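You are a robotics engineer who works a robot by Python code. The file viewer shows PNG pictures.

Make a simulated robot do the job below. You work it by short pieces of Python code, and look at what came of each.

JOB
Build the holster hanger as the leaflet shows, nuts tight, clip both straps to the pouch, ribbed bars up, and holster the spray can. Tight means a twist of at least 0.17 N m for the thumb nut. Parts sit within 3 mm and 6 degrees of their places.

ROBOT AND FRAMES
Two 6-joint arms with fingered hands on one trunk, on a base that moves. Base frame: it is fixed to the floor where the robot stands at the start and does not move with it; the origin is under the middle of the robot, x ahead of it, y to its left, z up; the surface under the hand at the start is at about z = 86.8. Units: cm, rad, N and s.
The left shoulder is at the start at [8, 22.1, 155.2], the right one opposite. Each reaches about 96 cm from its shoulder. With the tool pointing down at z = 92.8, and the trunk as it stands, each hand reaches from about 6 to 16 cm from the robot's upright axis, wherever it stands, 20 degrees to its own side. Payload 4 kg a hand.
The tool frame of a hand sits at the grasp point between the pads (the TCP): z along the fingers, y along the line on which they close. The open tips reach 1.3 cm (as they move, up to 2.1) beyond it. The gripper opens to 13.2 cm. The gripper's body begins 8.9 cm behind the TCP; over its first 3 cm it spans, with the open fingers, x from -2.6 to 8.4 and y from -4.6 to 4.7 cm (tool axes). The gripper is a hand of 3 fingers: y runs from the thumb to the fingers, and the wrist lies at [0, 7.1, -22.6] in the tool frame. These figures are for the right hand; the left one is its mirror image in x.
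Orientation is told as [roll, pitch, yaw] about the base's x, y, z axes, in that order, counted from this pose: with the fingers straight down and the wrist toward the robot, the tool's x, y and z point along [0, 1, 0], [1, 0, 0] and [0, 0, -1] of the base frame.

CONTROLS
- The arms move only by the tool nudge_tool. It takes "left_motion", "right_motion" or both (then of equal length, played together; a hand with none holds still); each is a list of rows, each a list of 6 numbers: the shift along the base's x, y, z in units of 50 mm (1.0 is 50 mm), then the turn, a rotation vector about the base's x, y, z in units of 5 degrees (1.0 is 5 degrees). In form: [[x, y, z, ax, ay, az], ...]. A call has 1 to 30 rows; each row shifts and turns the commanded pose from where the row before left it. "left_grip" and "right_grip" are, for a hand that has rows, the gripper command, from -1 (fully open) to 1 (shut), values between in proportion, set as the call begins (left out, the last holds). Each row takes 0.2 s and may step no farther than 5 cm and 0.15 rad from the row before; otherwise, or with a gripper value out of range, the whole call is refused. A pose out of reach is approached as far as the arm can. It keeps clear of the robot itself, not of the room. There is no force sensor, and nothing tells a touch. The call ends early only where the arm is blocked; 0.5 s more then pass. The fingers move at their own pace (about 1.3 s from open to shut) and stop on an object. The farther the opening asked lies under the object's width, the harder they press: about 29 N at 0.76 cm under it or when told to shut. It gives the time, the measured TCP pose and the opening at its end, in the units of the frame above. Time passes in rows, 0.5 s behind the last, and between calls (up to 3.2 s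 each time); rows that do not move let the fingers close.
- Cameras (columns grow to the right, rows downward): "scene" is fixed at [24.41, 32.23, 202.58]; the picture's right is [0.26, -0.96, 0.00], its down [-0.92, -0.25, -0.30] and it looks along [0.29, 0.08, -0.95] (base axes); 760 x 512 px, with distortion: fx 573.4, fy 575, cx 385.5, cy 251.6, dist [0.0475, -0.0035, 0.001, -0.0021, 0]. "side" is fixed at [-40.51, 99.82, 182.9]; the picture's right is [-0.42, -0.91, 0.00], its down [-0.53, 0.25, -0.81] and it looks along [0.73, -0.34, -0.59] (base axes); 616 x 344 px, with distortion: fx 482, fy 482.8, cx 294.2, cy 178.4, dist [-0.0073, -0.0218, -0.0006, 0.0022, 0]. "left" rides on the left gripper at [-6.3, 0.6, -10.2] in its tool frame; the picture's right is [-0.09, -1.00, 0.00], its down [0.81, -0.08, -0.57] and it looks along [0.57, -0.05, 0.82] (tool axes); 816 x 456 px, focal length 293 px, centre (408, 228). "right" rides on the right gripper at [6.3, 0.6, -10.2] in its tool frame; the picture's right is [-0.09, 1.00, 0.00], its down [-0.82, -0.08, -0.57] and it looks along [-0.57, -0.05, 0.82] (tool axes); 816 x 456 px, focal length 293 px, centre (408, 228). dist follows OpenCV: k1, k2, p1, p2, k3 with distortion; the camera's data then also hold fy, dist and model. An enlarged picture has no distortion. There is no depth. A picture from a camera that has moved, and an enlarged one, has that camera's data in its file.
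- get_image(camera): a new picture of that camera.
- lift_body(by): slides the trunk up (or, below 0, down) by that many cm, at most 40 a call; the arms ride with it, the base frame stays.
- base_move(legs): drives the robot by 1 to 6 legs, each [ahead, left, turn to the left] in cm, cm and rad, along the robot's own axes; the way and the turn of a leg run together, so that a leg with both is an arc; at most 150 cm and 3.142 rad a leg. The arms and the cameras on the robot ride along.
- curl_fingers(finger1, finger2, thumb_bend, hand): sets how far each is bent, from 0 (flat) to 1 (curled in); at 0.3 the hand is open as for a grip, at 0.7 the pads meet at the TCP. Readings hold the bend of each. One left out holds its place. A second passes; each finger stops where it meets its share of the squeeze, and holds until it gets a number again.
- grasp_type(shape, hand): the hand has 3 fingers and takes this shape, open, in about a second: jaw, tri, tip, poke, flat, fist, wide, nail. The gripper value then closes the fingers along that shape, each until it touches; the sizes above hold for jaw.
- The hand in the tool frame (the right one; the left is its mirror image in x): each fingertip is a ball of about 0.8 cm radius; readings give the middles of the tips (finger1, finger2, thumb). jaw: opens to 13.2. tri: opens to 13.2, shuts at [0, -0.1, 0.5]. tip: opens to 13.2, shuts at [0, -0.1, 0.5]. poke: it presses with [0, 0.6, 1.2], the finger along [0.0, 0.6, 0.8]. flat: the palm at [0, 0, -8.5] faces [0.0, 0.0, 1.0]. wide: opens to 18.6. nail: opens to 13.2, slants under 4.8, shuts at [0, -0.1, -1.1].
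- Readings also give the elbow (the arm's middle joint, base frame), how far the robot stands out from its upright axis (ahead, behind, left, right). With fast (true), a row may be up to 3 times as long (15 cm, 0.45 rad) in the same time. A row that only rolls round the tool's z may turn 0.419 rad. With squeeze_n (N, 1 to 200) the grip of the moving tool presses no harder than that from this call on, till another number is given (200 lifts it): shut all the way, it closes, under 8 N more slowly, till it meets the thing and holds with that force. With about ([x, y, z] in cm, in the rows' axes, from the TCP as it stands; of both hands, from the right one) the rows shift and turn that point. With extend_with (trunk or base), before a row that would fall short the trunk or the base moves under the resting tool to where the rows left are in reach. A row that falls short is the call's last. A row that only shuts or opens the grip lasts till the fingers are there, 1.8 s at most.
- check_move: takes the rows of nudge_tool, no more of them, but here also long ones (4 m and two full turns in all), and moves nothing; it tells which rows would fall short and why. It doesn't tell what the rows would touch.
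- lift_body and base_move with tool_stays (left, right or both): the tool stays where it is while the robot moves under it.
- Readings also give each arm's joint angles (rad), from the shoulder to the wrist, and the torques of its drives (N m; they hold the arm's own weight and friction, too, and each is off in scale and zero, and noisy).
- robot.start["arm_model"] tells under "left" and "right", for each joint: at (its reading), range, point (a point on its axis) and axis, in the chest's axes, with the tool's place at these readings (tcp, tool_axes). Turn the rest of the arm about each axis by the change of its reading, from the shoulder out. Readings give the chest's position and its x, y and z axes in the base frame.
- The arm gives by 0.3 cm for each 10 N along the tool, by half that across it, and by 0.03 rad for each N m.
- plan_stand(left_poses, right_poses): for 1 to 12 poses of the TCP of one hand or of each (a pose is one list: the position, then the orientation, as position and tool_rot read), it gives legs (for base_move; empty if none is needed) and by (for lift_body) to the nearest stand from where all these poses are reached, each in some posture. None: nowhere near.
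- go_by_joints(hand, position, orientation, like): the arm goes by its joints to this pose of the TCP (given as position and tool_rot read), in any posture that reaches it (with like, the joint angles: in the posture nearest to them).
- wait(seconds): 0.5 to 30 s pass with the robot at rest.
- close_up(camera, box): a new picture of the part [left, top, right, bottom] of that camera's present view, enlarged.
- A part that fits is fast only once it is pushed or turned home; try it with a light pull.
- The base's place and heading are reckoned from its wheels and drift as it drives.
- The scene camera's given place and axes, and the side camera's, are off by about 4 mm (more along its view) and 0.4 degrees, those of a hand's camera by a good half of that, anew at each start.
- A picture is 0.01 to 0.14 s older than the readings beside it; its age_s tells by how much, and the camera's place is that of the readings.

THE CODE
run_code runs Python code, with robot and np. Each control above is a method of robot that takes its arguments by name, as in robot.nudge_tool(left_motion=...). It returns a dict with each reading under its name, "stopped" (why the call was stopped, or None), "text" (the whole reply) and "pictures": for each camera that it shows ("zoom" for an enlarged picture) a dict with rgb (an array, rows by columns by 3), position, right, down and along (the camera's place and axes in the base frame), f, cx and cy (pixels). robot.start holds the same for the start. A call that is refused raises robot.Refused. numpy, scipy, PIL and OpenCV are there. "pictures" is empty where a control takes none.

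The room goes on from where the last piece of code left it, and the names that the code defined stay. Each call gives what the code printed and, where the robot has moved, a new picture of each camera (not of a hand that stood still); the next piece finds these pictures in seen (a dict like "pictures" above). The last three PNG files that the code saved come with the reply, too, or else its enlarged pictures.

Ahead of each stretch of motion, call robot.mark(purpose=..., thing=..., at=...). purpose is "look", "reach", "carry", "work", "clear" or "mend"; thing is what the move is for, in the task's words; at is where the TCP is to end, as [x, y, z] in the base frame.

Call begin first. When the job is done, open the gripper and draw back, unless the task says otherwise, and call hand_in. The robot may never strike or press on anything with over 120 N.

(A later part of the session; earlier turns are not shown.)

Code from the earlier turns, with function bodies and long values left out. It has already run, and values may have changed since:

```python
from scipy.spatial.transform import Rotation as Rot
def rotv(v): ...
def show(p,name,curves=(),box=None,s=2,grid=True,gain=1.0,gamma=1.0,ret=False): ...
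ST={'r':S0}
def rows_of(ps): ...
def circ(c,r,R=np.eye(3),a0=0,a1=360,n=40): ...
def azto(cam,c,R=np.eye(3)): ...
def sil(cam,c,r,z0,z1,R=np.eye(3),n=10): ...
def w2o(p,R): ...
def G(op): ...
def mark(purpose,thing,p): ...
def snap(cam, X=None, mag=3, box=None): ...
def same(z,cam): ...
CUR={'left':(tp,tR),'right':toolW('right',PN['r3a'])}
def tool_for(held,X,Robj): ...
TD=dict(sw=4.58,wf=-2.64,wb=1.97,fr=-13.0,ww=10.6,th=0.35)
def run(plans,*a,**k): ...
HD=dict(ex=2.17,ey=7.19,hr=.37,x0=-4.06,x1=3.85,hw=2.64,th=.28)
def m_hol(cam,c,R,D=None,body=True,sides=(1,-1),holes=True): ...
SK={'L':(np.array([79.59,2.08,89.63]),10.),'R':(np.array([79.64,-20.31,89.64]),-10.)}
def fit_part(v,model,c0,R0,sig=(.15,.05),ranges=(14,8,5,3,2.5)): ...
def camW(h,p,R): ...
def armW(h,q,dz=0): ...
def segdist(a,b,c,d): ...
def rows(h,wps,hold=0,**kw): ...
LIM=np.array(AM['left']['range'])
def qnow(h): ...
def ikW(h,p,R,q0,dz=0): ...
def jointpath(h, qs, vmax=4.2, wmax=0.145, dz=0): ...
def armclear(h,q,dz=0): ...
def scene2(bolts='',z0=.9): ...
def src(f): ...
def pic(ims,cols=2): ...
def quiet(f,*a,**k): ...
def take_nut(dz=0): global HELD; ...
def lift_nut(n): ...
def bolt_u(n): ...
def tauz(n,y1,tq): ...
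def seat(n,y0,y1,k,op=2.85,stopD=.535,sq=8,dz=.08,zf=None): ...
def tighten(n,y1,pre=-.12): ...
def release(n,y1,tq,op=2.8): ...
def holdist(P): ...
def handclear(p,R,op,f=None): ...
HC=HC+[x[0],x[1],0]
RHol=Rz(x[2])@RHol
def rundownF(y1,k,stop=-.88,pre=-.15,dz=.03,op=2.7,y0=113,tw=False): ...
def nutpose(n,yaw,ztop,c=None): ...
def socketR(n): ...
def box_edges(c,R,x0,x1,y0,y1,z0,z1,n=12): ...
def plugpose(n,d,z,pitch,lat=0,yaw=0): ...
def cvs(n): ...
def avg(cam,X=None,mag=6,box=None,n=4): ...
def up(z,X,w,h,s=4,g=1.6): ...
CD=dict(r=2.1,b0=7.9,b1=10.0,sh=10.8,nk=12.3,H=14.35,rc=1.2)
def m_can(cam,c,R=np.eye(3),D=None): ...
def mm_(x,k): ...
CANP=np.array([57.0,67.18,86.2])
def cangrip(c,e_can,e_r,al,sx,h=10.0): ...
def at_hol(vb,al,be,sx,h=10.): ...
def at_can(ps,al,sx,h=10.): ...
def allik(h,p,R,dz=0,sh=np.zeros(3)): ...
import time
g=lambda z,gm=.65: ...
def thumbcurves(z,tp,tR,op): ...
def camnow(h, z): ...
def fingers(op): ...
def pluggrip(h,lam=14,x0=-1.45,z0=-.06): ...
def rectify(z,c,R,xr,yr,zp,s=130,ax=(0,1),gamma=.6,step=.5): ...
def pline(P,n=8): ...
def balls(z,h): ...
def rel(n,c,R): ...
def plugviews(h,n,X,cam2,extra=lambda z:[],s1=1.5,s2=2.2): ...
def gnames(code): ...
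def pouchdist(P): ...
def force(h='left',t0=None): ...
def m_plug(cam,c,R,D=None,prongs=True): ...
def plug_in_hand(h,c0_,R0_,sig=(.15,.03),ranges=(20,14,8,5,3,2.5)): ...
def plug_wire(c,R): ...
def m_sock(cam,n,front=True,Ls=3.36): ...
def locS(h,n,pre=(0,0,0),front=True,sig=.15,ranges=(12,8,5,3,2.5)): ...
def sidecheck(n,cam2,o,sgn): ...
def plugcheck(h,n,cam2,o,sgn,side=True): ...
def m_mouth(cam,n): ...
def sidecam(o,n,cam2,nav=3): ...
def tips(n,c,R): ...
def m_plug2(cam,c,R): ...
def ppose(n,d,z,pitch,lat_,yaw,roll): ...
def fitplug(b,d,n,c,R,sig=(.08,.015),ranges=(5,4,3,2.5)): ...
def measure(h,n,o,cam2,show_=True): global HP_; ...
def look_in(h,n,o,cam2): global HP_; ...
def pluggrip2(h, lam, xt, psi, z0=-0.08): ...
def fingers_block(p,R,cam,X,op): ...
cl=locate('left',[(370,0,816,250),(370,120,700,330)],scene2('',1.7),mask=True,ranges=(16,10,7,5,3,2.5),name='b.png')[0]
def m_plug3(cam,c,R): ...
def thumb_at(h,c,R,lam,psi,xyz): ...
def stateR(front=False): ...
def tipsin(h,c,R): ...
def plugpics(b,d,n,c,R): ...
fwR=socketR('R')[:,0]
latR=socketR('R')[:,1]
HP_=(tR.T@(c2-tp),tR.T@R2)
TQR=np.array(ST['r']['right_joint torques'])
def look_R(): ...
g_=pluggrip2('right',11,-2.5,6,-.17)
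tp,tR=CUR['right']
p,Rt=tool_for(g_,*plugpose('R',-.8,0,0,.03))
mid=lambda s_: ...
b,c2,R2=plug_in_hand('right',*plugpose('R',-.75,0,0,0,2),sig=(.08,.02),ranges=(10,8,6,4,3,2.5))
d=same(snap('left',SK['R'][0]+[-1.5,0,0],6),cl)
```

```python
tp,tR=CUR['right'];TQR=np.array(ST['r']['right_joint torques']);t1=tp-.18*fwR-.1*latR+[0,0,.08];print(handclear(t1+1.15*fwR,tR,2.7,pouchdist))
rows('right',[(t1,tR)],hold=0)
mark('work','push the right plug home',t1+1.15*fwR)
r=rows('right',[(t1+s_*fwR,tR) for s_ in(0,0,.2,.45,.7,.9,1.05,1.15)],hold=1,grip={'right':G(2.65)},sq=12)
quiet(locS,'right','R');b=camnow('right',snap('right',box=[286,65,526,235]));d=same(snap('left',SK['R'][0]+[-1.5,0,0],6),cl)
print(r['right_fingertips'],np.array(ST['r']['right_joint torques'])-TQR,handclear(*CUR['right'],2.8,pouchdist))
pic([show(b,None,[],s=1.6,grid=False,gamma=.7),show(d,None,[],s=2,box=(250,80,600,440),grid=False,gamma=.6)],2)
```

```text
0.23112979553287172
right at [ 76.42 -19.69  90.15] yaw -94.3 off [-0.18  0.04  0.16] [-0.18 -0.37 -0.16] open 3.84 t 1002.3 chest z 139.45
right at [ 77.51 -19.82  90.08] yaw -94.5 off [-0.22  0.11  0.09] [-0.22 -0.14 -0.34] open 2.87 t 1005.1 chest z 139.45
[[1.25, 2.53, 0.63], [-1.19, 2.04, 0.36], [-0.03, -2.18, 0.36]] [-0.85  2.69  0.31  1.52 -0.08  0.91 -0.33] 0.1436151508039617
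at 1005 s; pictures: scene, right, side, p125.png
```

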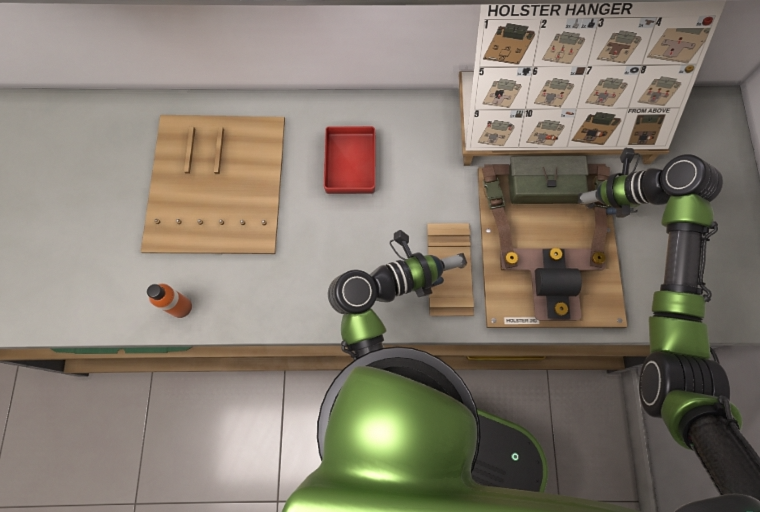

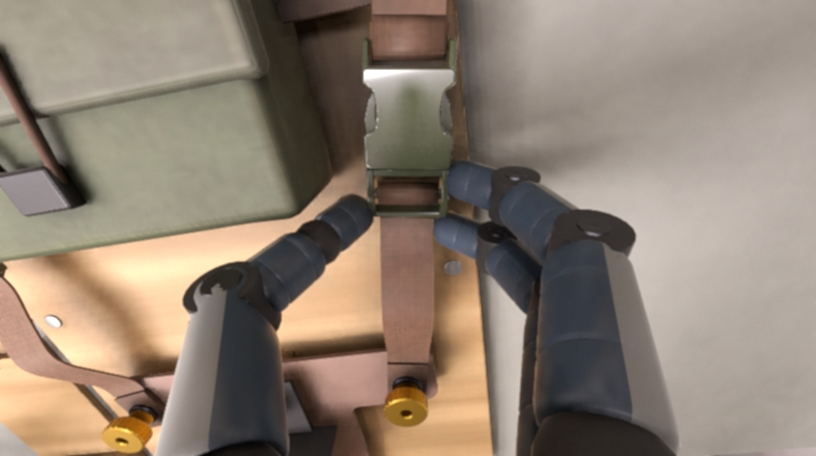

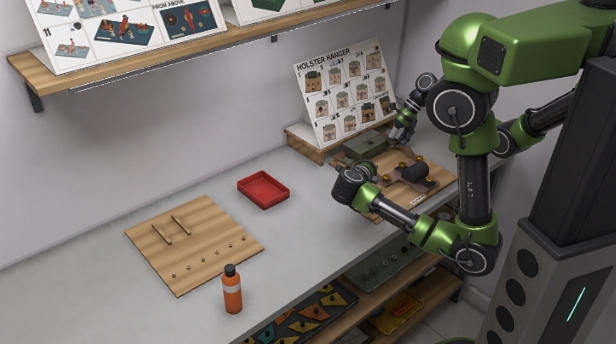

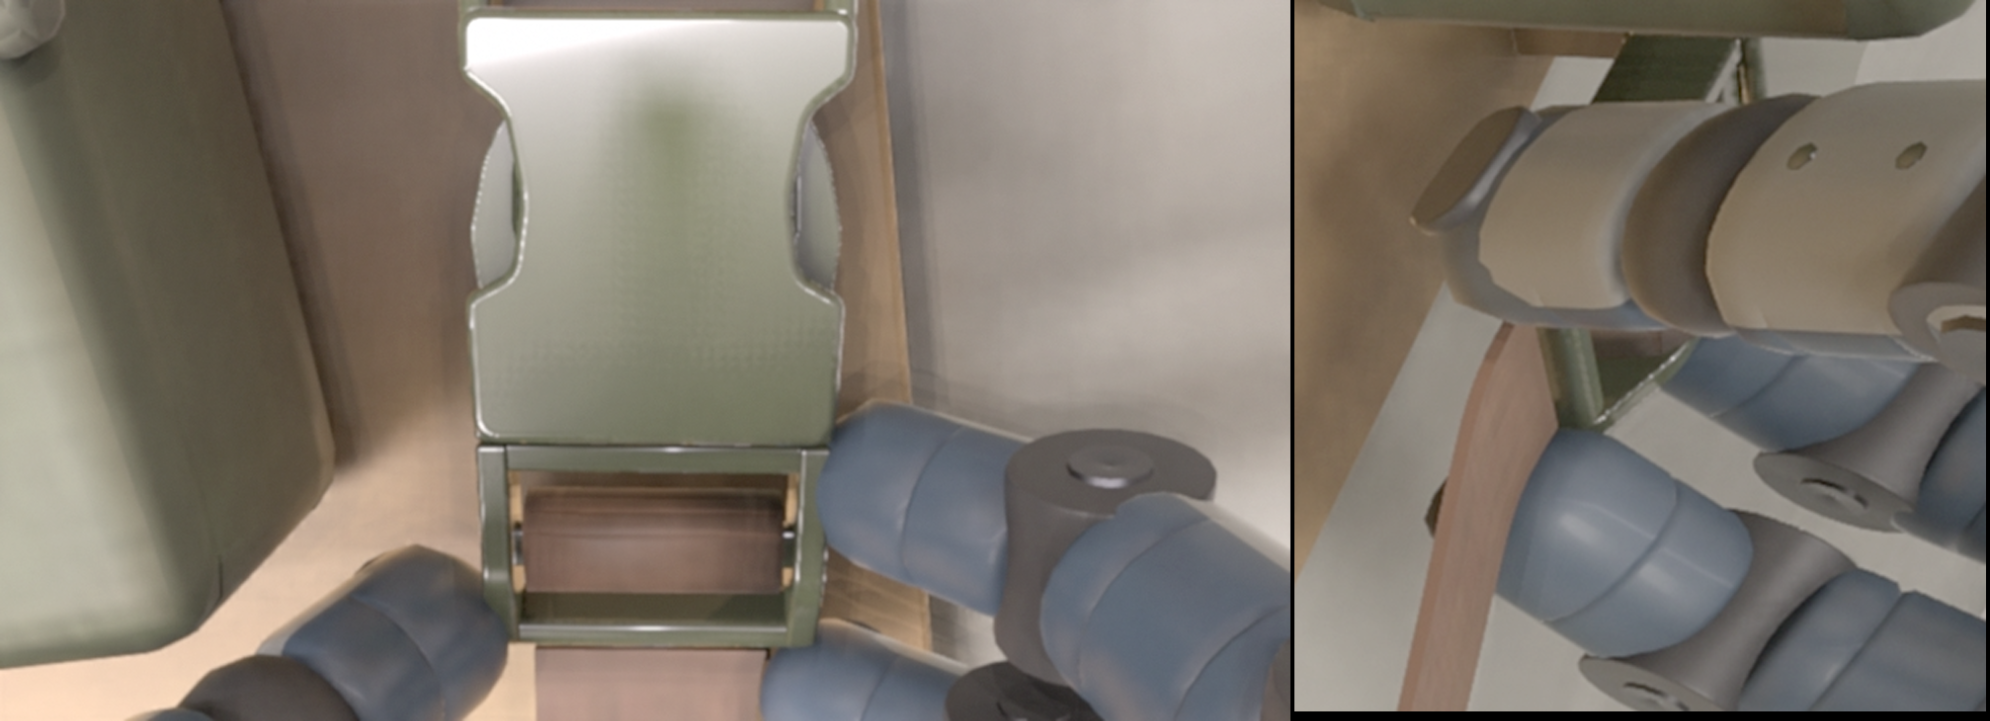

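```python
def caps(h,q,dz=0):
    tp,tR,P=armW(h,q,dz);sx=-1 if h=='left' else 1
    return [(P[2],P[3],6.5),(P[3],P[4],6),(P[5],P[6],6),(P[4],tp-tR[:,2]*10,5.2),(tp+tR@[0,-4,-5],tp+tR@[0,4,-5],2.6),(tp+tR@[6.3*sx,0,-10.2],tp+tR@[3*sx,0,-11],2.4)]
def arms_gap(ql,qr,dz=0): return min(segdist(a,b_,c_,d_)-r1-r2 for a,b_,r1 in caps('left',ql,dz) for c_,d_,r2 in caps('right',qr,dz))
QH={}
for al in(5,15):
  for be in(10,20):
    q=np.array([-.9,.5,0,1.2,-1,-1.6,-2.]);o=[]
    for vb in(-14.5,-5.3):
        q,e,mg=ikW('left',*at_hol(vb,al,be,1,10.15),q);o.append(q);print(al,be,vb,round(mg,2),q,'elbow',armW('left',q)[2][3].round(),'wrist',armW('left',q)[2][5].round())
    QH[al,be]=o
print('right now elbow',armW('right',qnow('right'))[2][3].round(),'wrist',armW('right',qnow('right'))[2][5].round(),'shoulder',armW('right',qnow('right'))[2][1].round(),[round(arms_gap(v_[0],qnow('right')),1) for v_ in QH.values()])
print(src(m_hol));print(HD,HC,RHol,TD)
```

```text
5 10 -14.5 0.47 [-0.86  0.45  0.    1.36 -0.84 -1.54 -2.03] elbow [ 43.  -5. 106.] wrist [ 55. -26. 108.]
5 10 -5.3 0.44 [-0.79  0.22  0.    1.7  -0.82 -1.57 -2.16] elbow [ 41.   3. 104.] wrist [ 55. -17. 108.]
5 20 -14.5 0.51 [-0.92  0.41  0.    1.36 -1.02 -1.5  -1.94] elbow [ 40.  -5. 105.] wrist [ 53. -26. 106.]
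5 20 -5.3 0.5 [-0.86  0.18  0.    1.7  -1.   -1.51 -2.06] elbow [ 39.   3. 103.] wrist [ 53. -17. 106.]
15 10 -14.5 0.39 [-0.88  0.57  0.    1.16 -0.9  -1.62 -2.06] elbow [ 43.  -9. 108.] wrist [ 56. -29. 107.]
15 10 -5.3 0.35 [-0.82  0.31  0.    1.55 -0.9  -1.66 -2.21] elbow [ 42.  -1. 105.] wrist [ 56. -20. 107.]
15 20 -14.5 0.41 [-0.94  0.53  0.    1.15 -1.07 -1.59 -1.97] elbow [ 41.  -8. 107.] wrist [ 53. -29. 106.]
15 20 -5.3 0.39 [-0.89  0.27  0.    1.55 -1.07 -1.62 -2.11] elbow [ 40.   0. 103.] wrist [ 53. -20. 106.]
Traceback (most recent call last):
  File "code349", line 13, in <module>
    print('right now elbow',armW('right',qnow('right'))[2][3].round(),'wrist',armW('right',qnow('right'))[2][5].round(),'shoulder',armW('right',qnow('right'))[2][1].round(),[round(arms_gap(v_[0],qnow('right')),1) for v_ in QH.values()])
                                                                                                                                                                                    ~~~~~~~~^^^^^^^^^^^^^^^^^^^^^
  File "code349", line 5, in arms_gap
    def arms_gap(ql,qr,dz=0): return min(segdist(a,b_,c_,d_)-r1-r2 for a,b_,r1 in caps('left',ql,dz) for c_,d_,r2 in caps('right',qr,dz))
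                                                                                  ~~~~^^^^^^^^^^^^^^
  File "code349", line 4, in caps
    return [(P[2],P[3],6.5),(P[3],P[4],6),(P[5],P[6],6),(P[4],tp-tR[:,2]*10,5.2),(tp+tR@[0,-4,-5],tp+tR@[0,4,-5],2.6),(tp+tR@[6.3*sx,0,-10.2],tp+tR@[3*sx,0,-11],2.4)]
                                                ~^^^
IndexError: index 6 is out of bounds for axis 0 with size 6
at 1005 s; pictures: none, as the robot has not moved
```

```python
print(armW('left',QH[15,20][0])[2].round(),armW('right',qnow('right'))[2].round())
def caps(h,q,dz=0):
    tp,tR,P=armW(h,q,dz);sx=-1 if h=='left' else 1
    return [(P[1],P[2],7),(P[2],P[3],6),(P[3],P[4],4),(P[4],P[5],6),(P[5],tp-tR[:,2]*11,5),(tp+tR@[0,-4,-5],tp+tR@[0,4,-5],2.6),(tp+tR@[6.3*sx,0,-10.2],tp+tR@[3*sx,0,-11],2.4)]
print([round(arms_gap(v_[0],qnow('right')),1) for v_ in QH.values()])
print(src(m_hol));print(HD,HC,RHol,TD)
```

```text
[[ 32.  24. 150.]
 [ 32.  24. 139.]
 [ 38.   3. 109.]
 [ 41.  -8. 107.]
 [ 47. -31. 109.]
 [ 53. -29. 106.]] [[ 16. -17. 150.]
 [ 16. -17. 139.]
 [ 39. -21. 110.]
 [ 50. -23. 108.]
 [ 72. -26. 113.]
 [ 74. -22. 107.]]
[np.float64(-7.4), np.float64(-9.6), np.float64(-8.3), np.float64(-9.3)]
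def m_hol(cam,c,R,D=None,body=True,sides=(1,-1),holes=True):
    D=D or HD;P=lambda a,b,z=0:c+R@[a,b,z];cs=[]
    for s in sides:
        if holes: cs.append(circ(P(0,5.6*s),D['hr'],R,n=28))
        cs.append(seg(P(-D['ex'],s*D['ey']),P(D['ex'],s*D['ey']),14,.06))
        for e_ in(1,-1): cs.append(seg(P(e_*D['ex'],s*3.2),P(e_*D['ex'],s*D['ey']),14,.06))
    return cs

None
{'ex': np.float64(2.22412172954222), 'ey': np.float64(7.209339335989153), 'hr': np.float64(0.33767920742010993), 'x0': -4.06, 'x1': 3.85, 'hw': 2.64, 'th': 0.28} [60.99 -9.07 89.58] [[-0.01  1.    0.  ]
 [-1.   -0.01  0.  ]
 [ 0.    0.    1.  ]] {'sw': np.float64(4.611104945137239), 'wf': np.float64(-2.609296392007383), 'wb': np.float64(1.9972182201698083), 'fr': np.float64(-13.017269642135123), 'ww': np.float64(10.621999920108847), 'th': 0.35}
at 1005 s; pictures: none, as the robot has not moved
```

```python
def sd(a,b_,c_,d_):
    t=np.linspace(0,1,9)[:,None];Pp=a+(b_-a)*t;u=d_-c_;s=np.clip((Pp-c_)@u/max(u@u,1e-9),0,1);return np.linalg.norm(Pp-c_-s[:,None]*u,axis=1).min()
AL,BE,HG=8,12,10.15
q=np.array([-.9,.5,0,1.2,-1,-1.6,-2.]);QLs=[]
for vb,dz_ in((-14.5,8),(-14.5,0),(-5.3,0)):
    p,R=at_hol(vb,AL,BE,1,HG);q,e,mg=ikW('left',p+[0,0,dz_],R,q);QLs.append(q)
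LC=[c_ for q in QLs for c_ in caps('left',q)];p,R=at_hol(-14.2,AL,BE,1,HG)
OCC=caps('left',QLs[1])[2:5]+[(p+R@c[k_],p+R@c[k_+1],1.2) for c,r_ in fingers(4.2) for k_ in(0,1)]+[(p+R@c[2],p+R@(c[2]*[1,.6,1]+[0,0,-5]),1.6) for c,r_ in fingers(4.2)]
TGS=[np.array(k_) for k_ in([61,-13.3,93.2],[61,-14.5,89],[61,-18,93])]
qR=qnow('right');rs=np.random.RandomState(0);res=[];t0_=time.time();cnt=np.zeros(6,int)
while time.time()-t0_<45:
    q=qR+rs.uniform(-1,1,7)*[1.0,1.1,0,1.1,1.6,1.2,1.6]
    if (q<LIM[:,0]+[.1,.1,-1,.1,.1,.1,.1]).any() or (q>LIM[:,1]-[.1,.1,-1,.1,.1,.1,.1]).any() or q[5]>-.3: continue
    tp,tR,P=armW('right',q);cp_,cR_=camW('right',tp,tR);cR_=cR_ if abs(cR_[:,2]@tR[:,2]-.82)<.05 else cR_.T;cnt[0]+=1
    v3_=cR_.T@(TGS[0]-cp_);dist=np.linalg.norm(v3_)
    if v3_[2]<=0 or abs(v3_[0]/v3_[2])>1.15 or abs(v3_[1]/v3_[2])>.62 or dist>55 or cp_[1]>-16 or (cp_[2]-91)/dist>.6: continue
    cnt[1]+=1;C_=caps('right',q)
    if any(min(a[1],b_[1])-r_<-55 or any((k_[0]>45-r_ and k_[2]-r_<90) or (k_[0]+r_>86+max(0,k_[2]-95)*.45) for k_ in(a,b_)) for a,b_,r_ in C_): continue
    if (tp[2]<93 and tp[0]>44): continue
    cnt[2]+=1;gap=min(sd(a,b_,c_,d_)-r1-r2 for a,b_,r1 in C_ for c_,d_,r2 in LC)
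    if gap<2: continue
    cnt[3]+=1
    if min(sd(a,b_,X,cp_)-r_ for a,b_,r_ in OCC for X in TGS)<0 or min(fingers_block(tp,tR,cp_,X,6) for X in TGS[:2])<.2: continue
    cnt[4]+=1;res.append((np.abs(q-qR)@[2,2,0,1.5,1,1,.7],gap,dist,cp_,tp,(v3_[:2]/v3_[2]*293),q))
res.sort(key=lambda a:a[0]);print(cnt,qR)
for a in res[:14]: print(*[np.round(k_,1) for k_ in a[:-1]],a[-1])
```

```text
[45736   951   222    81    28     0] [-0.21  0.55  0.    1.22  0.71 -1.63  1.51]
4.4 3.1 34.0 [ 56.3 -46.1 100.8] [ 59.  -35.7  95.4] [ 2.7 61.2] [ 0.43  0.11  0.    1.82  1.09 -1.39  2.51]
5.0 15.9 33.6 [ 36.4 -23.7  72.8] [ 39.9 -13.2  77.4] [-278.4   30. ] [ 0.7  -0.33  0.    1.18  1.76 -1.62  1.99]
5.1 17.0 33.9 [ 36.2 -20.5  71.3] [ 40.3 -10.3  76. ] [-299.    45.8] [ 0.57 -0.37  0.    1.11  1.91 -1.53  1.85]
5.3 14.6 30.6 [ 39.7 -24.7  74.4] [ 42.6 -14.7  80.5] [-213.4 -116.9] [ 0.53 -0.19  0.    0.84  2.21 -1.85  1.6 ]
5.3 17.2 33.7 [ 34.9 -16.5  72.1] [39.7 -8.1 79.3] [-258.6    9.2] [ 0.41 -0.44  0.    1.13  2.17 -1.44  1.98]
5.4 16.6 33.2 [ 35.7 -18.   72.2] [39.9 -9.7 79.8] [-244.9   -1. ] [ 0.51 -0.38  0.    1.08  2.07 -1.53  2.08]
5.4 15.9 36.0 [ 34.8 -30.3  75.4] [ 40.  -19.8  78. ] [-114.4  132.9] [ 0.71 -0.29  0.    1.49  1.21 -1.47  2.71]
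5.6 12.5 31.7 [ 37.2 -28.2  78.5] [ 43.9 -18.6  81.4] [-137.9  -33.7] [ 0.68 -0.45  0.    1.36  2.1  -1.48  1.58]
5.8 18.4 39.1 [ 33.1 -19.4  66.6] [ 41.8 -12.5  71.1] [-92.5 121.6] [ 0.45 -0.43  0.    1.12  2.1  -1.02  2.04]
5.8 8.1 27.8 [ 40.4 -31.6  89.4] [ 40.7 -19.7  88. ] [-334.5  -58.6] [ 0.64 -0.36  0.    1.88  1.42 -1.71  2.25]
5.9 19.6 43.2 [ 28.2 -18.2  65.4] [ 37.9 -11.4  67.3] [-123.5  177.6] [ 0.42 -0.55  0.    1.18  2.21 -0.87  1.75]
6.0 16.6 41.6 [ 31.7 -16.5  63.9] [ 39.8 -10.2  70.1] [-93.6 104.8] [ 0.6  -0.32  0.    0.83  1.99 -1.27  2.12]
6.1 15.6 44.4 [ 29.5 -16.7  62.1] [ 39.3 -11.5  66.7] [ 58.1 125.5] [ 0.68 -0.16  0.    0.69  1.43 -1.16  2.84]
6.1 16.6 33.2 [ 33.9 -17.7  74.4] [ 39.2 -13.9  84.5] [-143.8  -92.8] [ 0.66 -0.44  0.    1.12  2.18 -1.5   2.47]
at 1005 s; pictures: none, as the robot has not moved
```

```python
res=[];t0_=time.time();q00=np.array([0.6,-0.3,0,1.95,1.3,-1.6,2.2])
while time.time()-t0_<35:
    q=q00+rs.uniform(-1,1,7)*[.4,.3,0,.35,.6,.4,.6]
    if (q<LIM[:,0]+[.15,.15,-1,.15,.15,.15,.15]).any() or (q>LIM[:,1]-[.15,.15,-1,.15,.15,.15,.15]).any(): continue
    tp,tR,P=armW('right',q);cp_,cR_=camW('right',tp,tR);cR_=cR_ if abs(cR_[:,2]@tR[:,2]-.82)<.05 else cR_.T
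    v3_=cR_.T@(TGS[0]-cp_);dist=np.linalg.norm(v3_)
    if v3_[2]<=0 or abs(v3_[0]/v3_[2])>1.05 or abs(v3_[1]/v3_[2])>.55 or dist>40 or cp_[1]>-20 or cp_[2]<90.5 or (cp_[2]-91)/dist>.25: continue
    C_=caps('right',q)
    if any(min(a[1],b_[1])-r_<-54 or any((k_[0]>46-r_ and k_[2]-r_<90) for k_ in(a,b_)) for a,b_,r_ in C_) or (tp[0]>43 and tp[2]<93): continue
    gap=min(sd(a,b_,c_,d_)-r1-r2 for a,b_,r1 in C_ for c_,d_,r2 in LC)
    if gap<3.5: continue
    if min(sd(a,b_,X,cp_)-r_ for a,b_,r_ in OCC for X in TGS[:2])<.5 or min(fingers_block(tp,tR,cp_,X,4) for X in TGS)<.5: continue
    res.append((np.abs(q-qR)@[2,2,0,1.5,1,1,.7],gap,dist,cp_,tp,(v3_[:2]/v3_[2]*293),P[2],P[4],q))
res.sort(key=lambda a:a[0]);print(len(res))
for a in res[:10]: print(*[np.round(k_,1) for k_ in a[:-1]],a[-1])
```

```text
287
5.7 8.2 31.7 [ 39.8 -36.7  90.8] [ 40.5 -25.3  87.1] [-277.8   30.4] [ 12.3 -10.5 102.5] [ 29.3 -40.4 101.4] [ 0.68 -0.3   0.    1.95  1.22 -1.71  2.27]
5.7 8.8 32.7 [ 38.7 -37.1  90.9] [ 38.6 -25.4  88.2] [-298.6   52. ] [ 13.3 -12.3 102.2] [ 30.6 -42.1 103. ] [ 0.67 -0.25  0.    1.95  1.14 -1.82  2.47]
5.8 8.2 31.0 [ 39.8 -35.9  91.2] [ 40.2 -24.5  87.4] [-303.1   15.5] [ 12.  -10.1 102.6] [ 29.3 -39.9 101.7] [ 0.67 -0.31  0.    1.97  1.23 -1.73  2.25]
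5.8 9.1 33.1 [ 39.2 -38.   90.5] [ 39.4 -26.3  88.1] [-272.8    6.4] [ 13.8 -12.6 102.1] [ 29.3 -43.3 101. ] [ 0.73 -0.23  0.    1.88  1.27 -1.82  2.35]
5.9 11.3 35.3 [ 36.9 -39.   90.8] [ 38.2 -28.1  85.8] [-280.7   62.3] [ 12.7  -9.3 102.7] [ 26.2 -40.9 101.7] [ 0.8  -0.33  0.    1.98  1.16 -1.73  2.14]
5.9 9.1 33.8 [ 38.6 -38.6  91.1] [ 40.5 -27.1  88. ] [-217.    14.2] [ 13.1 -10.7 102.4] [ 27.5 -41.9 101.1] [ 0.77 -0.29  0.    1.93  1.28 -1.71  2.29]
5.9 6.9 29.3 [ 41.3 -34.8  90.5] [ 41.5 -23.   92.8] [-240.3 -124.5] [ 14.2 -13.6 102. ] [ 30.6 -43.5  97.3] [ 0.7  -0.2   0.    1.75  1.58 -1.81  2.55]
5.9 6.2 28.9 [ 40.7 -33.6  96.6] [ 42.  -23.9  89.7] [-286.4  -51.9] [  9.2  -6.4 103.9] [ 27.8 -35.3 104.7] [ 0.63 -0.44  0.    2.15  1.27 -1.62  1.9 ]
6.0 8.2 30.5 [ 39.4 -34.8  92.5] [ 42.1 -24.6  86.7] [-260.5  -13.9] [ 10.2  -5.6 104. ] [ 25.8 -36.   99.6] [ 0.72 -0.45  0.    2.    1.37 -1.58  1.81]
6.0 7.2 32.4 [ 38.9 -37.   95.3] [ 40.7 -26.8  89.2] [-252.    24.8] [ 10.9  -7.6 103.3] [ 27.4 -37.7 105.4] [ 0.7  -0.39  0.    2.13  1.17 -1.62  2.13]
at 1005 s; pictures: none, as the robot has not moved
```

```python
AL,BE,HG=12,14,10.15
QRP=np.array([.72,-.2,0,1.92,1.22,-1.78,2.38]);tp_,tR_,P_=armW('right',QRP);print('right park',tp_,camW('right',tp_,tR_)[0],P_[2],P_[4])
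qL=qnow('left');gpC,gRC=at_can(243,AL,1,HG);preC=gpC-4.5*gRC[:,2]
QC,e,mg=ikW('left',preC,gRC,np.array([1.17,-.24,0,1.97,-1.16,-1.06,-.59]));QG=ikW('left',gpC,gRC,QC)[0];print(qL,QC,mg,QG)
def lowest(h,q,op):
    tp,tR,P=armW(h,q);sx=-1 if h=='left' else 1
    return min([(tp+tR@np.array(k_))[2]-1 for k_ in([1.2,op/2+.8,.5],[-1.2,op/2+.8,.5],[0,-op/2-.8,.4])]+[(tp+tR@[6.3*sx,.6,-10.2])[2]-2.3,P[4][2]-6,P[5][2]-6])
for s_ in np.linspace(0,1,9):
    q=qL+(QC-qL)*s_;print(s_,armW('left',q)[0],round(lowest('left',q,7.5),1),round(armclear('left',q),1))
```

```text
right park [ 40.81 -28.63  89.1 ] [ 40.14 -40.16  92.36] [ 14.32 -13.71 101.95] [ 30.17 -44.22 103.32]
[ 0.67 -0.39  0.    2.2   1.35 -1.56  1.72] [ 1.07 -0.36  0.    2.01 -1.36 -1.14 -0.3 ] 0.5541743888889723 [ 1.13 -0.25  0.    1.9  -1.35 -1.08 -0.32]
0.0 [62.14 13.22 94.42] 90.1 29.6
0.125 [64.95 21.66 88.93] 85.8 28.3
0.25 [65.73 31.16 86.04] 84.2 27.0
0.375 [64.93 40.24 85.72] 82.1 20.3
0.5 [63.25 47.87 87.36] 82.4 15.3
0.625 [61.26 53.67 90.01] 84.6 12.0
0.75 [59.24 57.79 92.81] 88.0 8.8
0.875 [57.16 60.7  95.26] 89.7 6.1
1.0 [54.8  62.87 97.38] 91.0 5.1
at 1005 s; pictures: none, as the robot has not moved
```

```python
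def via(h,qa,qb,s_,dp):
    q=qa+(qb-qa)*s_;p,R,_=armW(h,q);q2,e,mg=ikW(h,p+dp,R,q);assert e<1e-3;return q2
qs=[qL,via('left',qL,QC,.33,[-3,-1,11.5]),via('left',qL,QC,.67,[-3,-1,7.5]),QC]
psl,Ql=jointpath('left',qs);print(len(psl))
for q in Ql[::3]: print(armW('left',q)[0],round(lowest('left',q,7.5),1),round(armclear('left',q),1),q)
tp,tR=CUR['right'];firstR=[(tp-.15*fwR,tR),(tp-.45*fwR-.08*latR,tR),(tp-.8*fwR-.15*latR+[0,0,.35],tR),(tp-1.4*fwR-.2*latR+[0,0,1.6],tR)]
qa=ikW('right',*firstR[-1],qnow('right'))[0]
qs=[qa,via('right',qa,QRP,.3,[0,0,7]),via('right',qa,QRP,.65,[-2,0,7]),QRP];psr,Qr=jointpath('right',qs);print(len(psr))
for q in Qr[::2]: print(armW('right',q)[0],round(lowest('right',q,4),1),armW('right',q)[2][4],q)
```

```text
29
[62.14 13.22 94.42] 90.1 29.6 [ 0.67 -0.39  0.    2.2   1.35 -1.56  1.72]
[62.58 18.89 94.89] 91.5 30.3 [ 0.71 -0.38  0.    2.33  1.1  -1.66  1.62]
[62.91 27.41 95.81] 93.9 29.8 [ 0.76 -0.38  0.    2.44  0.78 -1.73  1.44]
[62.29 36.64 97.16] 94.0 23.0 [ 0.82 -0.39  0.    2.49  0.44 -1.73  1.17]
[60.85 44.56 98.26] 93.7 18.1 [ 0.88 -0.41  0.    2.47  0.13 -1.66  0.85]
[59.26 50.19 98.55] 93.3 15.0 [ 0.93 -0.43  0.    2.41 -0.15 -1.55  0.52]
[57.57 54.24 98.54] 93.2 12.5 [ 0.97 -0.43  0.    2.34 -0.42 -1.44  0.25]
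[56.02 57.47 98.23] 93.7 9.8 [ 1.01 -0.43  0.    2.25 -0.7  -1.34  0.02]
[54.92 60.16 97.79] 92.5 7.5 [ 1.04 -0.4   0.    2.15 -1.   -1.24 -0.16]
[54.71 62.48 97.43] 91.2 5.5 [ 1.06 -0.37  0.    2.03 -1.3  -1.15 -0.29]
14
[ 76.36 -19.77  91.52] 89.8 [ 71.82 -26.45 113.74] [-0.2   0.54  0.    1.27  0.71 -1.68  1.54]
[ 72.52 -23.64  93.53] 91.7 [ 68.33 -31.44 115.44] [-0.1   0.48  0.    1.42  0.78 -1.75  1.71]
[ 66.15 -27.95  94.41] 92.5 [ 62.09 -37.33 115.72] [ 0.04  0.38  0.    1.59  0.88 -1.82  1.91]
[ 58.91 -30.77  94.23] 92.0 [ 54.43 -41.85 114.63] [ 0.2   0.25  0.    1.74  0.97 -1.86  2.07]
[ 51.4 -31.7  93.6] 91.1 [ 45.78 -44.56 112.62] [ 0.38  0.1   0.    1.87  1.06 -1.88  2.22]
[ 45.34 -30.87  92.33] 89.6 [ 37.86 -45.35 109.45] [ 0.54 -0.04  0.    1.95  1.15 -1.86  2.32]
[ 41.47 -29.12  89.92] 87.0 [ 31.49 -44.62 104.73] [ 0.69 -0.17  0.    1.94  1.21 -1.8   2.38]
at 1005 s; pictures: none, as the robot has not moved
```

```python
def anchor(h,ps):
    # shift a path given in arm-model coordinates so that it starts at CUR, fading the shift out
    return ps
psl[0]=CUR['left'];PSL=psl+[psl[-1]]
PSR=[CUR['right']]+firstR+psr[1:];PSR+=[PSR[-1]]*(len(PSL)-len(PSR))
rl=rows_of([w2o(*x) for x in PSL]);rr=rows_of([w2o(*x) for x in PSR]);print(len(rl),np.abs(np.array(rl))[:,:3].max(),np.linalg.norm(np.array(rl)[:,3:],axis=1).max(),np.linalg.norm(np.array(rr)[:,:3],axis=1).max(),np.linalg.norm(np.array(rr)[:,3:],axis=1).max())
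print(robot.check_move(left_motion=rl,right_motion=rr)['text'][:900])
```

```text
29 0.6026757978409194 1.6045750856444094 0.7810713806162192 1.5556525155159155
left hand would fall short: row 11, 12 (row 11: the arm would meet the robot's body; short by 1.6 cm and 0.087 rad; another posture of the arm reaches the last pose; with extend_with the robot looks for a place from which the rows are in reach)
left fingertips at the last pose, as now bent (base frame): [[38.5, 74.9, 96.0], [38.6, 75.4, 98.3], [33.0, 76.1, 97.2]]
right fingertips at the last pose, as now bent (base frame): [[45.2, -17.9, 87.3], [44.6, -16.3, 89.1], [48.9, -15.7, 89.6]]
at 1005 s; pictures: scene, side
```

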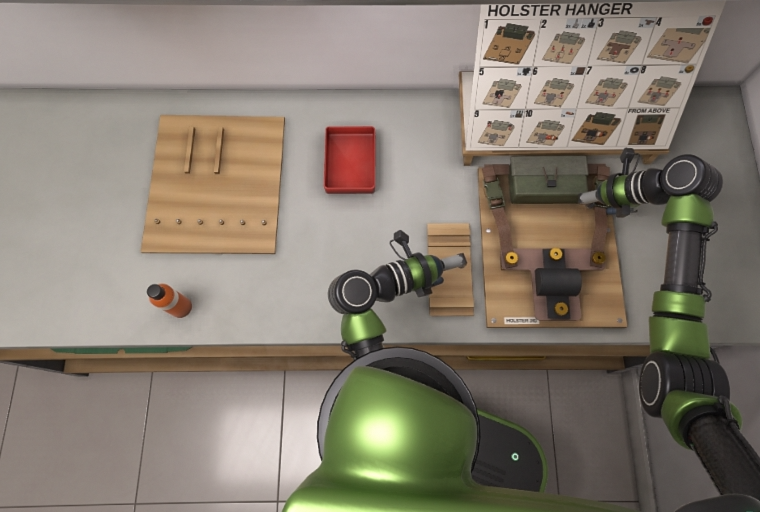

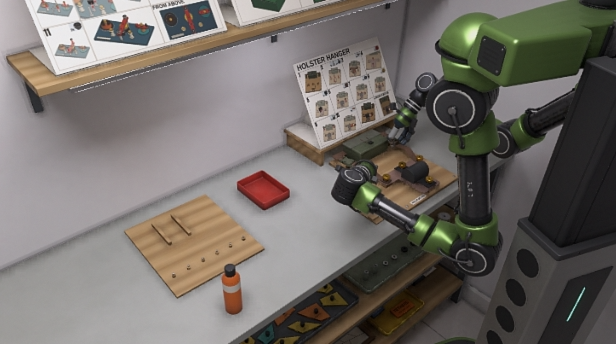

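```python
qs=[qL,via('left',qL,QC,.33,[3.5,-1,11]),via('left',qL,QC,.67,[2.5,-1,7]),QC]
psl,Ql=jointpath('left',qs);print(len(psl),Ql[:,3].max(),min(lowest('left',q,7.5) for q in Ql),[round(armclear('left',q),1) for q in Ql[-8:]])
psl[0]=CUR['left'];PSL=psl+[psl[-1]]
PSR=[CUR['right']]+firstR+psr[1:];PSR+=[PSR[-1]]*(len(PSL)-len(PSR))
rl=rows_of([w2o(*x) for x in PSL]);rr=rows_of([w2o(*x) for x in PSR]);print(len(rl),[p.round() for p,R in PSL[::4]])
print(robot.check_move(left_motion=rl[:30],right_motion=rr[:30])['text'][:400])
```

```text
29 2.342809377495265 90.1352181206335 [np.float64(8.5), np.float64(7.6), np.float64(6.8), np.float64(6.3), np.float64(5.9), np.float64(5.5), np.float64(5.3), np.float64(5.1)]
29 [array([62., 13., 94.]), array([66., 22., 95.]), array([69., 34., 96.]), array([68., 45., 98.]), array([65., 52., 98.]), array([61., 57., 98.]), array([58., 60., 98.]), array([55., 63., 97.])]
every row is in reach
left fingertips at the last pose, as now bent (base frame): [[38.5, 74.8, 96.0], [38.6, 75.3, 98.3], [33.0, 76.1, 97.2]]
right fingertips at the last pose, as now bent (base frame): [[45.2, -17.9, 87.3], [44.6, -16.3, 89.1], [48.9, -15.7, 89.6]]
at 1005 s; pictures: scene, side
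```

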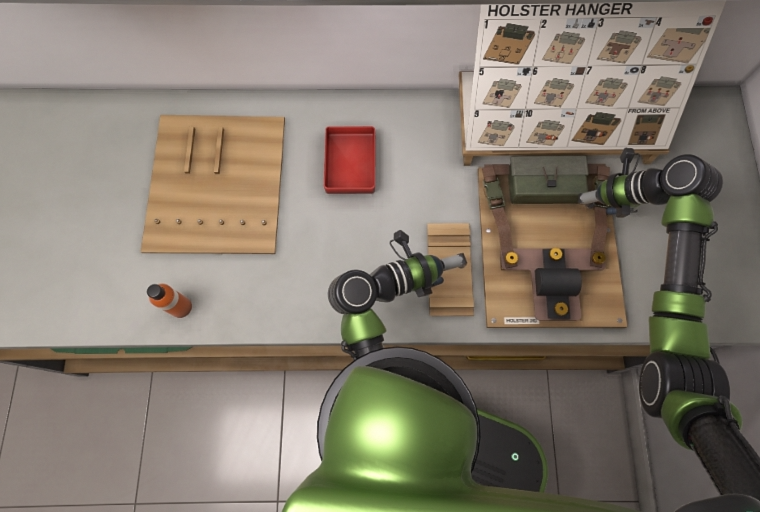

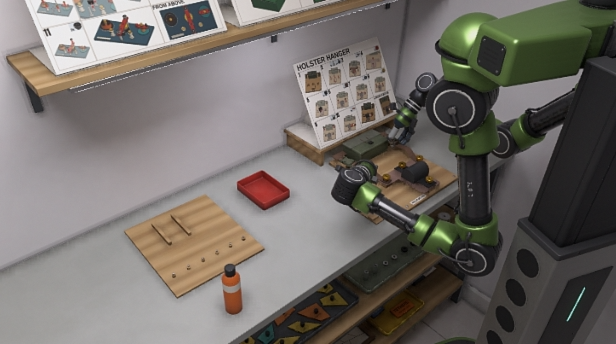

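```python
def candist(P):
    r_=np.linalg.norm(P[:,:2]-CANP[:2],axis=1)-2.2;z_=P[:,2]-100.6;return np.where(z_>0,np.hypot(np.maximum(r_,0),z_),r_)
cl_=min(handclear(p,R,7.5,candist) for p,R in PSL);print('finger-can clearance',cl_,min(handclear(p,R,4,pouchdist) for p,R in PSR[1:]))
assert cl_>.9
mark('reach','spray can (right hand lets go of the plug and draws back)',gpC)
r=run({'left':(PSL,[w2o(*x) for x in PSL]),'right':(PSR,[w2o(*x) for x in PSR])},{'left':G(7.5),'right':G(4.0)},12)
print(r['stopped'],qnow('left'),qnow('right'))
```

```text
finger-can clearance 2.566705494649083 0.13409237126291307
left at [54.74 62.82 97.16] yaw -26.8 off [-0.07 -0.04 -0.22] [0.03 0.24 0.16] open 7.36 t 1011.2 chest z 139.42
right at [ 40.84 -28.68  89.28] yaw -174.9 off [ 0.03 -0.05  0.18] [-0.56 -0.09  0.18] open 4.05 t 1011.2 chest z 139.42
None [ 1.07 -0.36  0.    2.01 -1.36 -1.13 -0.3 ] [ 0.73 -0.21  0.    1.94  1.22 -1.79  2.38]
at 1011 s; pictures: scene, right, left, side
```

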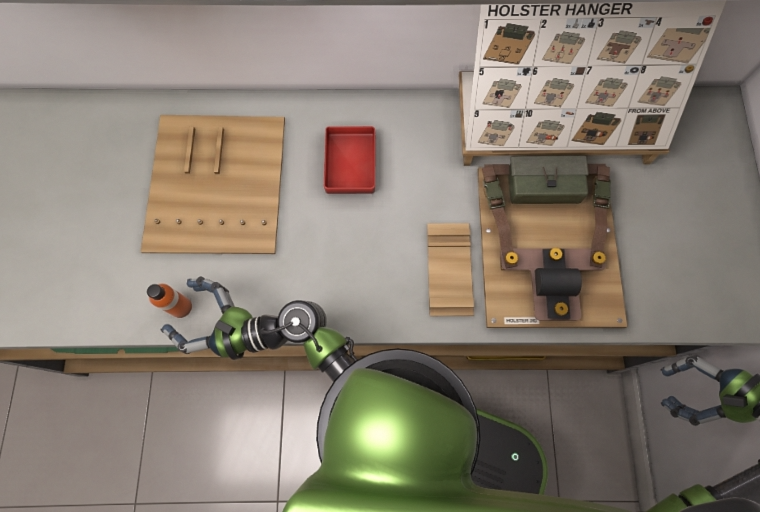

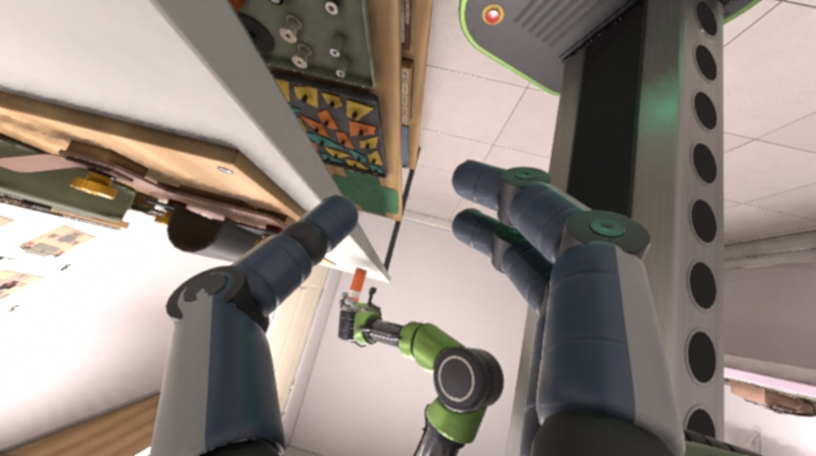

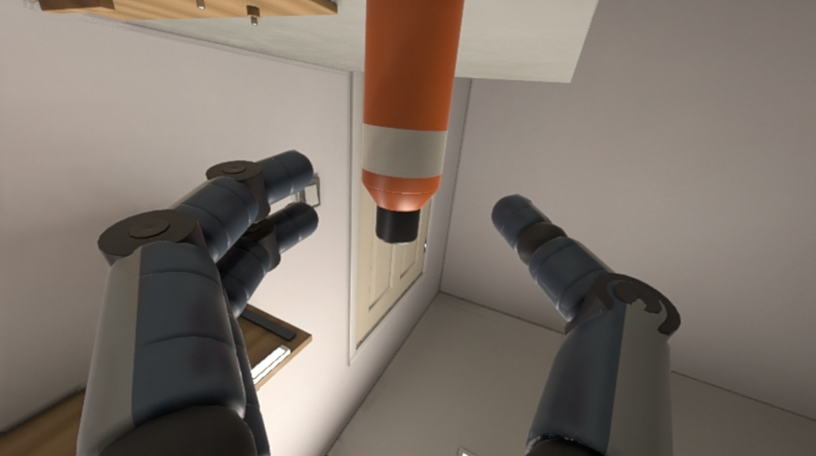

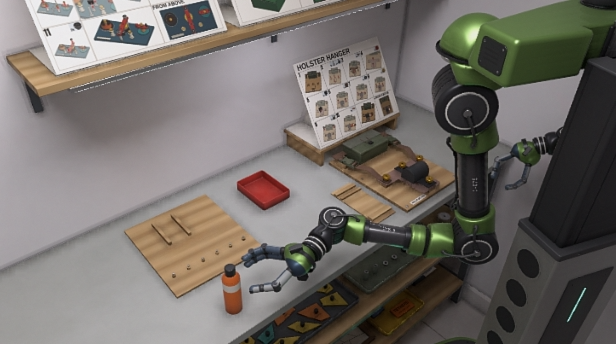

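```python
def m_can2(cam,c,R):
    D=CD;a=azto(cam,c+R@[0,0,9],R);Zc=lambda h:c+R@[0,0,h]
    return list(sil(cam,c,D['r'],2,10.6,R,n=40))+[circ(Zc(D['b0']),D['r'],R,a-60,a+60,30),circ(Zc(D['b1']),D['r'],R,a-60,a+60,30)]+list(sil(cam,c,D['rc'],13,13.9,R,n=8))
b=camnow('left',snap('left',box=[190,0,630,260]))
cC,RC,m,x=fit_part([b],m_can2,CANP.copy(),np.eye(3),sig=(.4,.004),ranges=(30,20,12,8,5,3,2.5));print('hand is off by',CANP-cC)
zs=avg('scene',np.array([79,-9.1,90]),4.2,n=3);zh=avg('scene',np.array([61,-12,91]),6,n=3)
d0=camnow('right',snap('right',box=[60,130,300,290]))
pic([show(b,None,m_can2(b,cC,RC),s=1.1,grid=False,gamma=.7),show(d0,None,scene2('',1.7)(d0),s=1.2,grid=False,gamma=.6),show(zs,None,[],s=2.2,box=(150,130,600,400),grid=False,gamma=.6),show(zh,None,[],s=1.2,grid=False,gamma=.5)],2)
```

```text
fit ['133/156 med 0.21']
part at [57.11 67.11 86.23] rot [ 0.1 -0.1 -0. ] moved [ 0.11 -0.07  0.03]
hand is off by [-0.11  0.07 -0.03]
at 1011 s; pictures: p126.png
```

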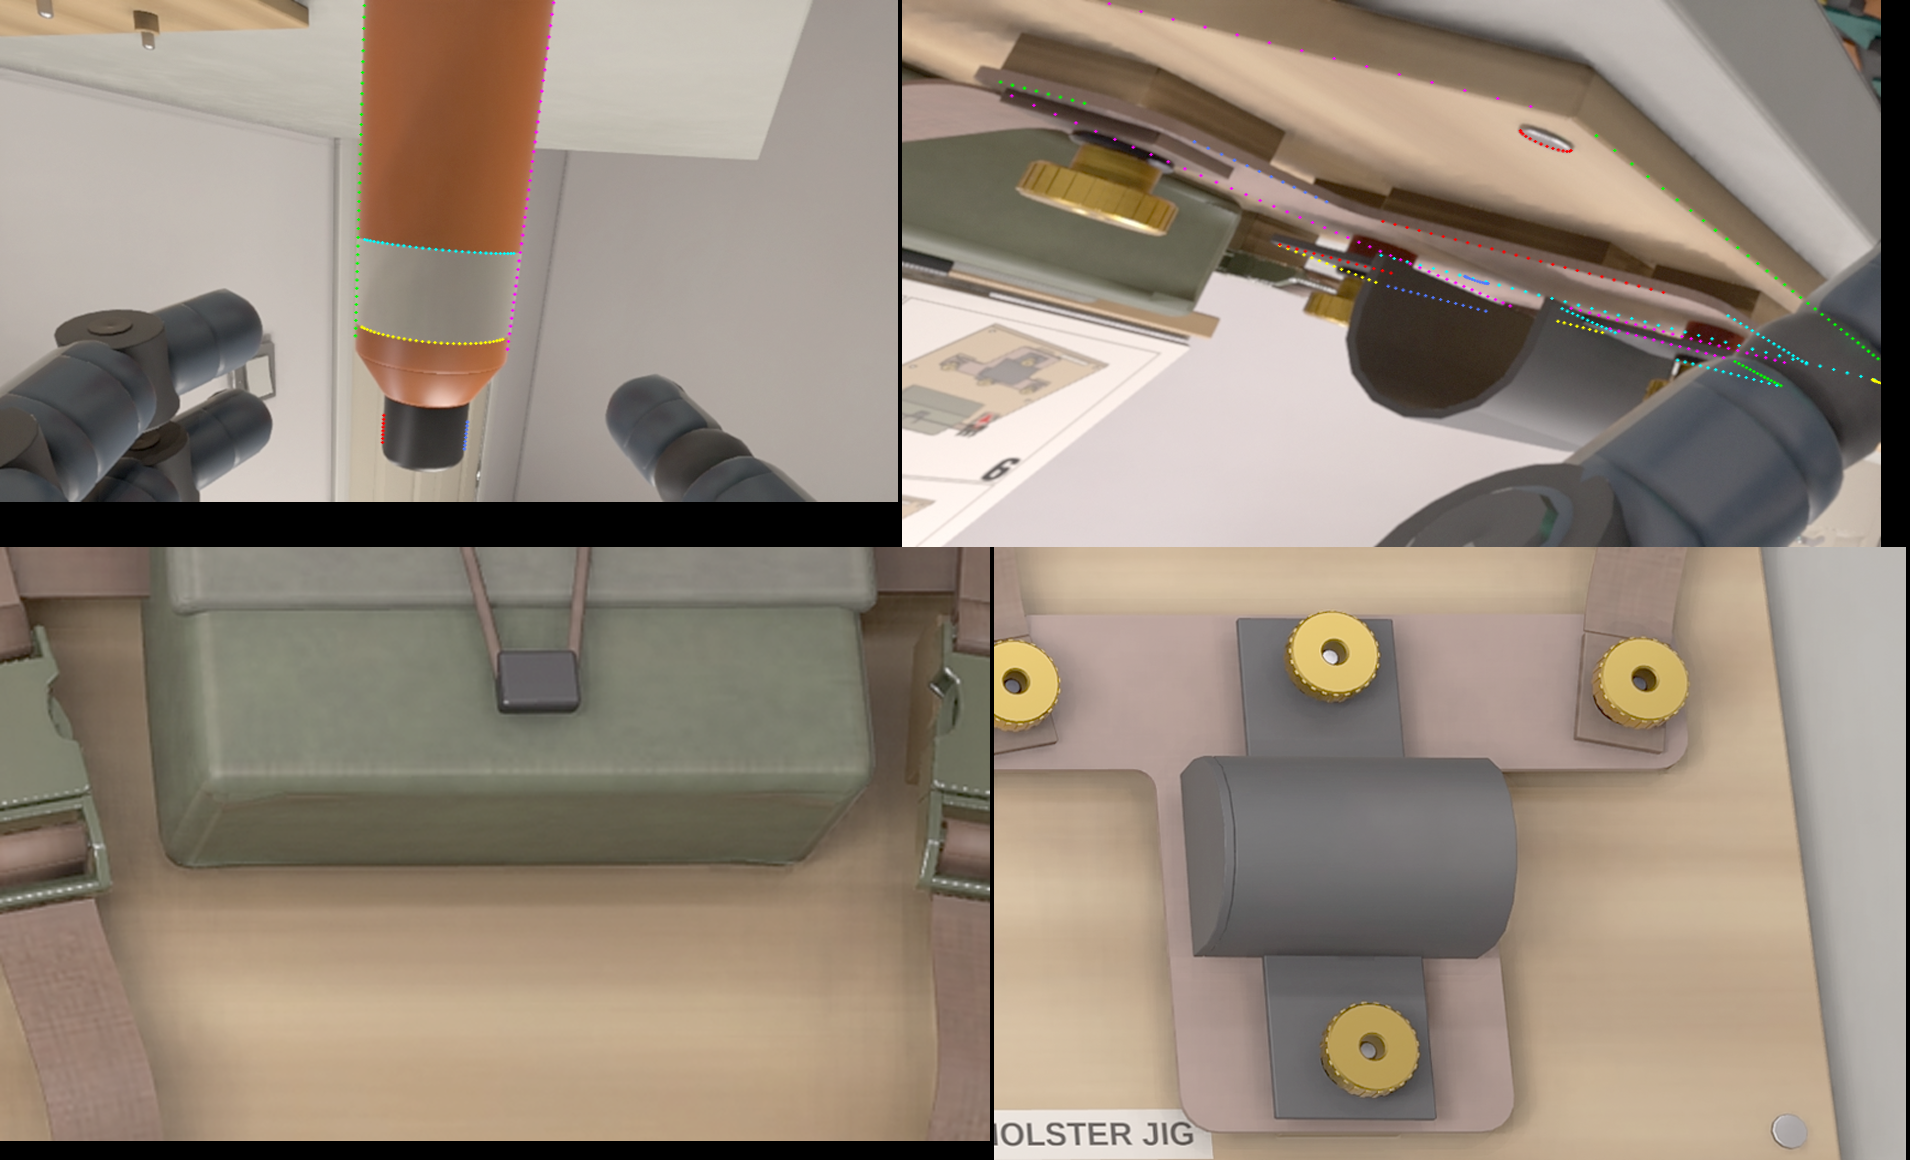

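```python
CUR['left']=(CUR['left'][0]+CANP-cC,CUR['left'][1]);HG=9.87
gpC,gRC=at_can(243,AL,1,HG);gpC=gpC+gRC@[0,.06,0];tp,tR=CUR['left']
rows('left',[(tp+(gpC-tp)*s_,gRC) for s_ in(.2,.55,.85,1)],hold=2,grip={'left':G(5.8)})
b=camnow('left',snap('left',box=[190,0,630,260]))
cC,RC,m,x=fit_part([b],m_can2,CANP.copy(),np.eye(3),sig=(.2,.004),ranges=(20,12,8,5,3,2.5));tp,tR=CUR['left'];print('hand is off by',CANP-cC,'can axis point in tool',tR.T@(cC+[0,0,HG]-tp),ST['r']['left_fingertips'])
pic([show(b,None,m_can2(b,cC,RC),s=1.2,grid=False,gamma=.7)],1)
```

```text
left at [57.02 66.86 96.38] yaw -26.7 off [0.17 0.1  0.22] [0.14 0.19 0.27] open 5.71 t 1012.5 chest z 139.42
fit ['128/156 med 0.13']
part at [57.   66.98 86.03] rot [-0.  -0.2 -0. ] moved [-0.   -0.2  -0.17]
hand is off by [0.   0.2  0.17] can axis point in tool [-0.2   0.03  0.31] [[-1.18, 3.59, 0.5], [1.2, 3.63, 0.53], [-0.09, -3.71, 0.36]]
at 1013 s; pictures: scene, left, side, p127.png
```

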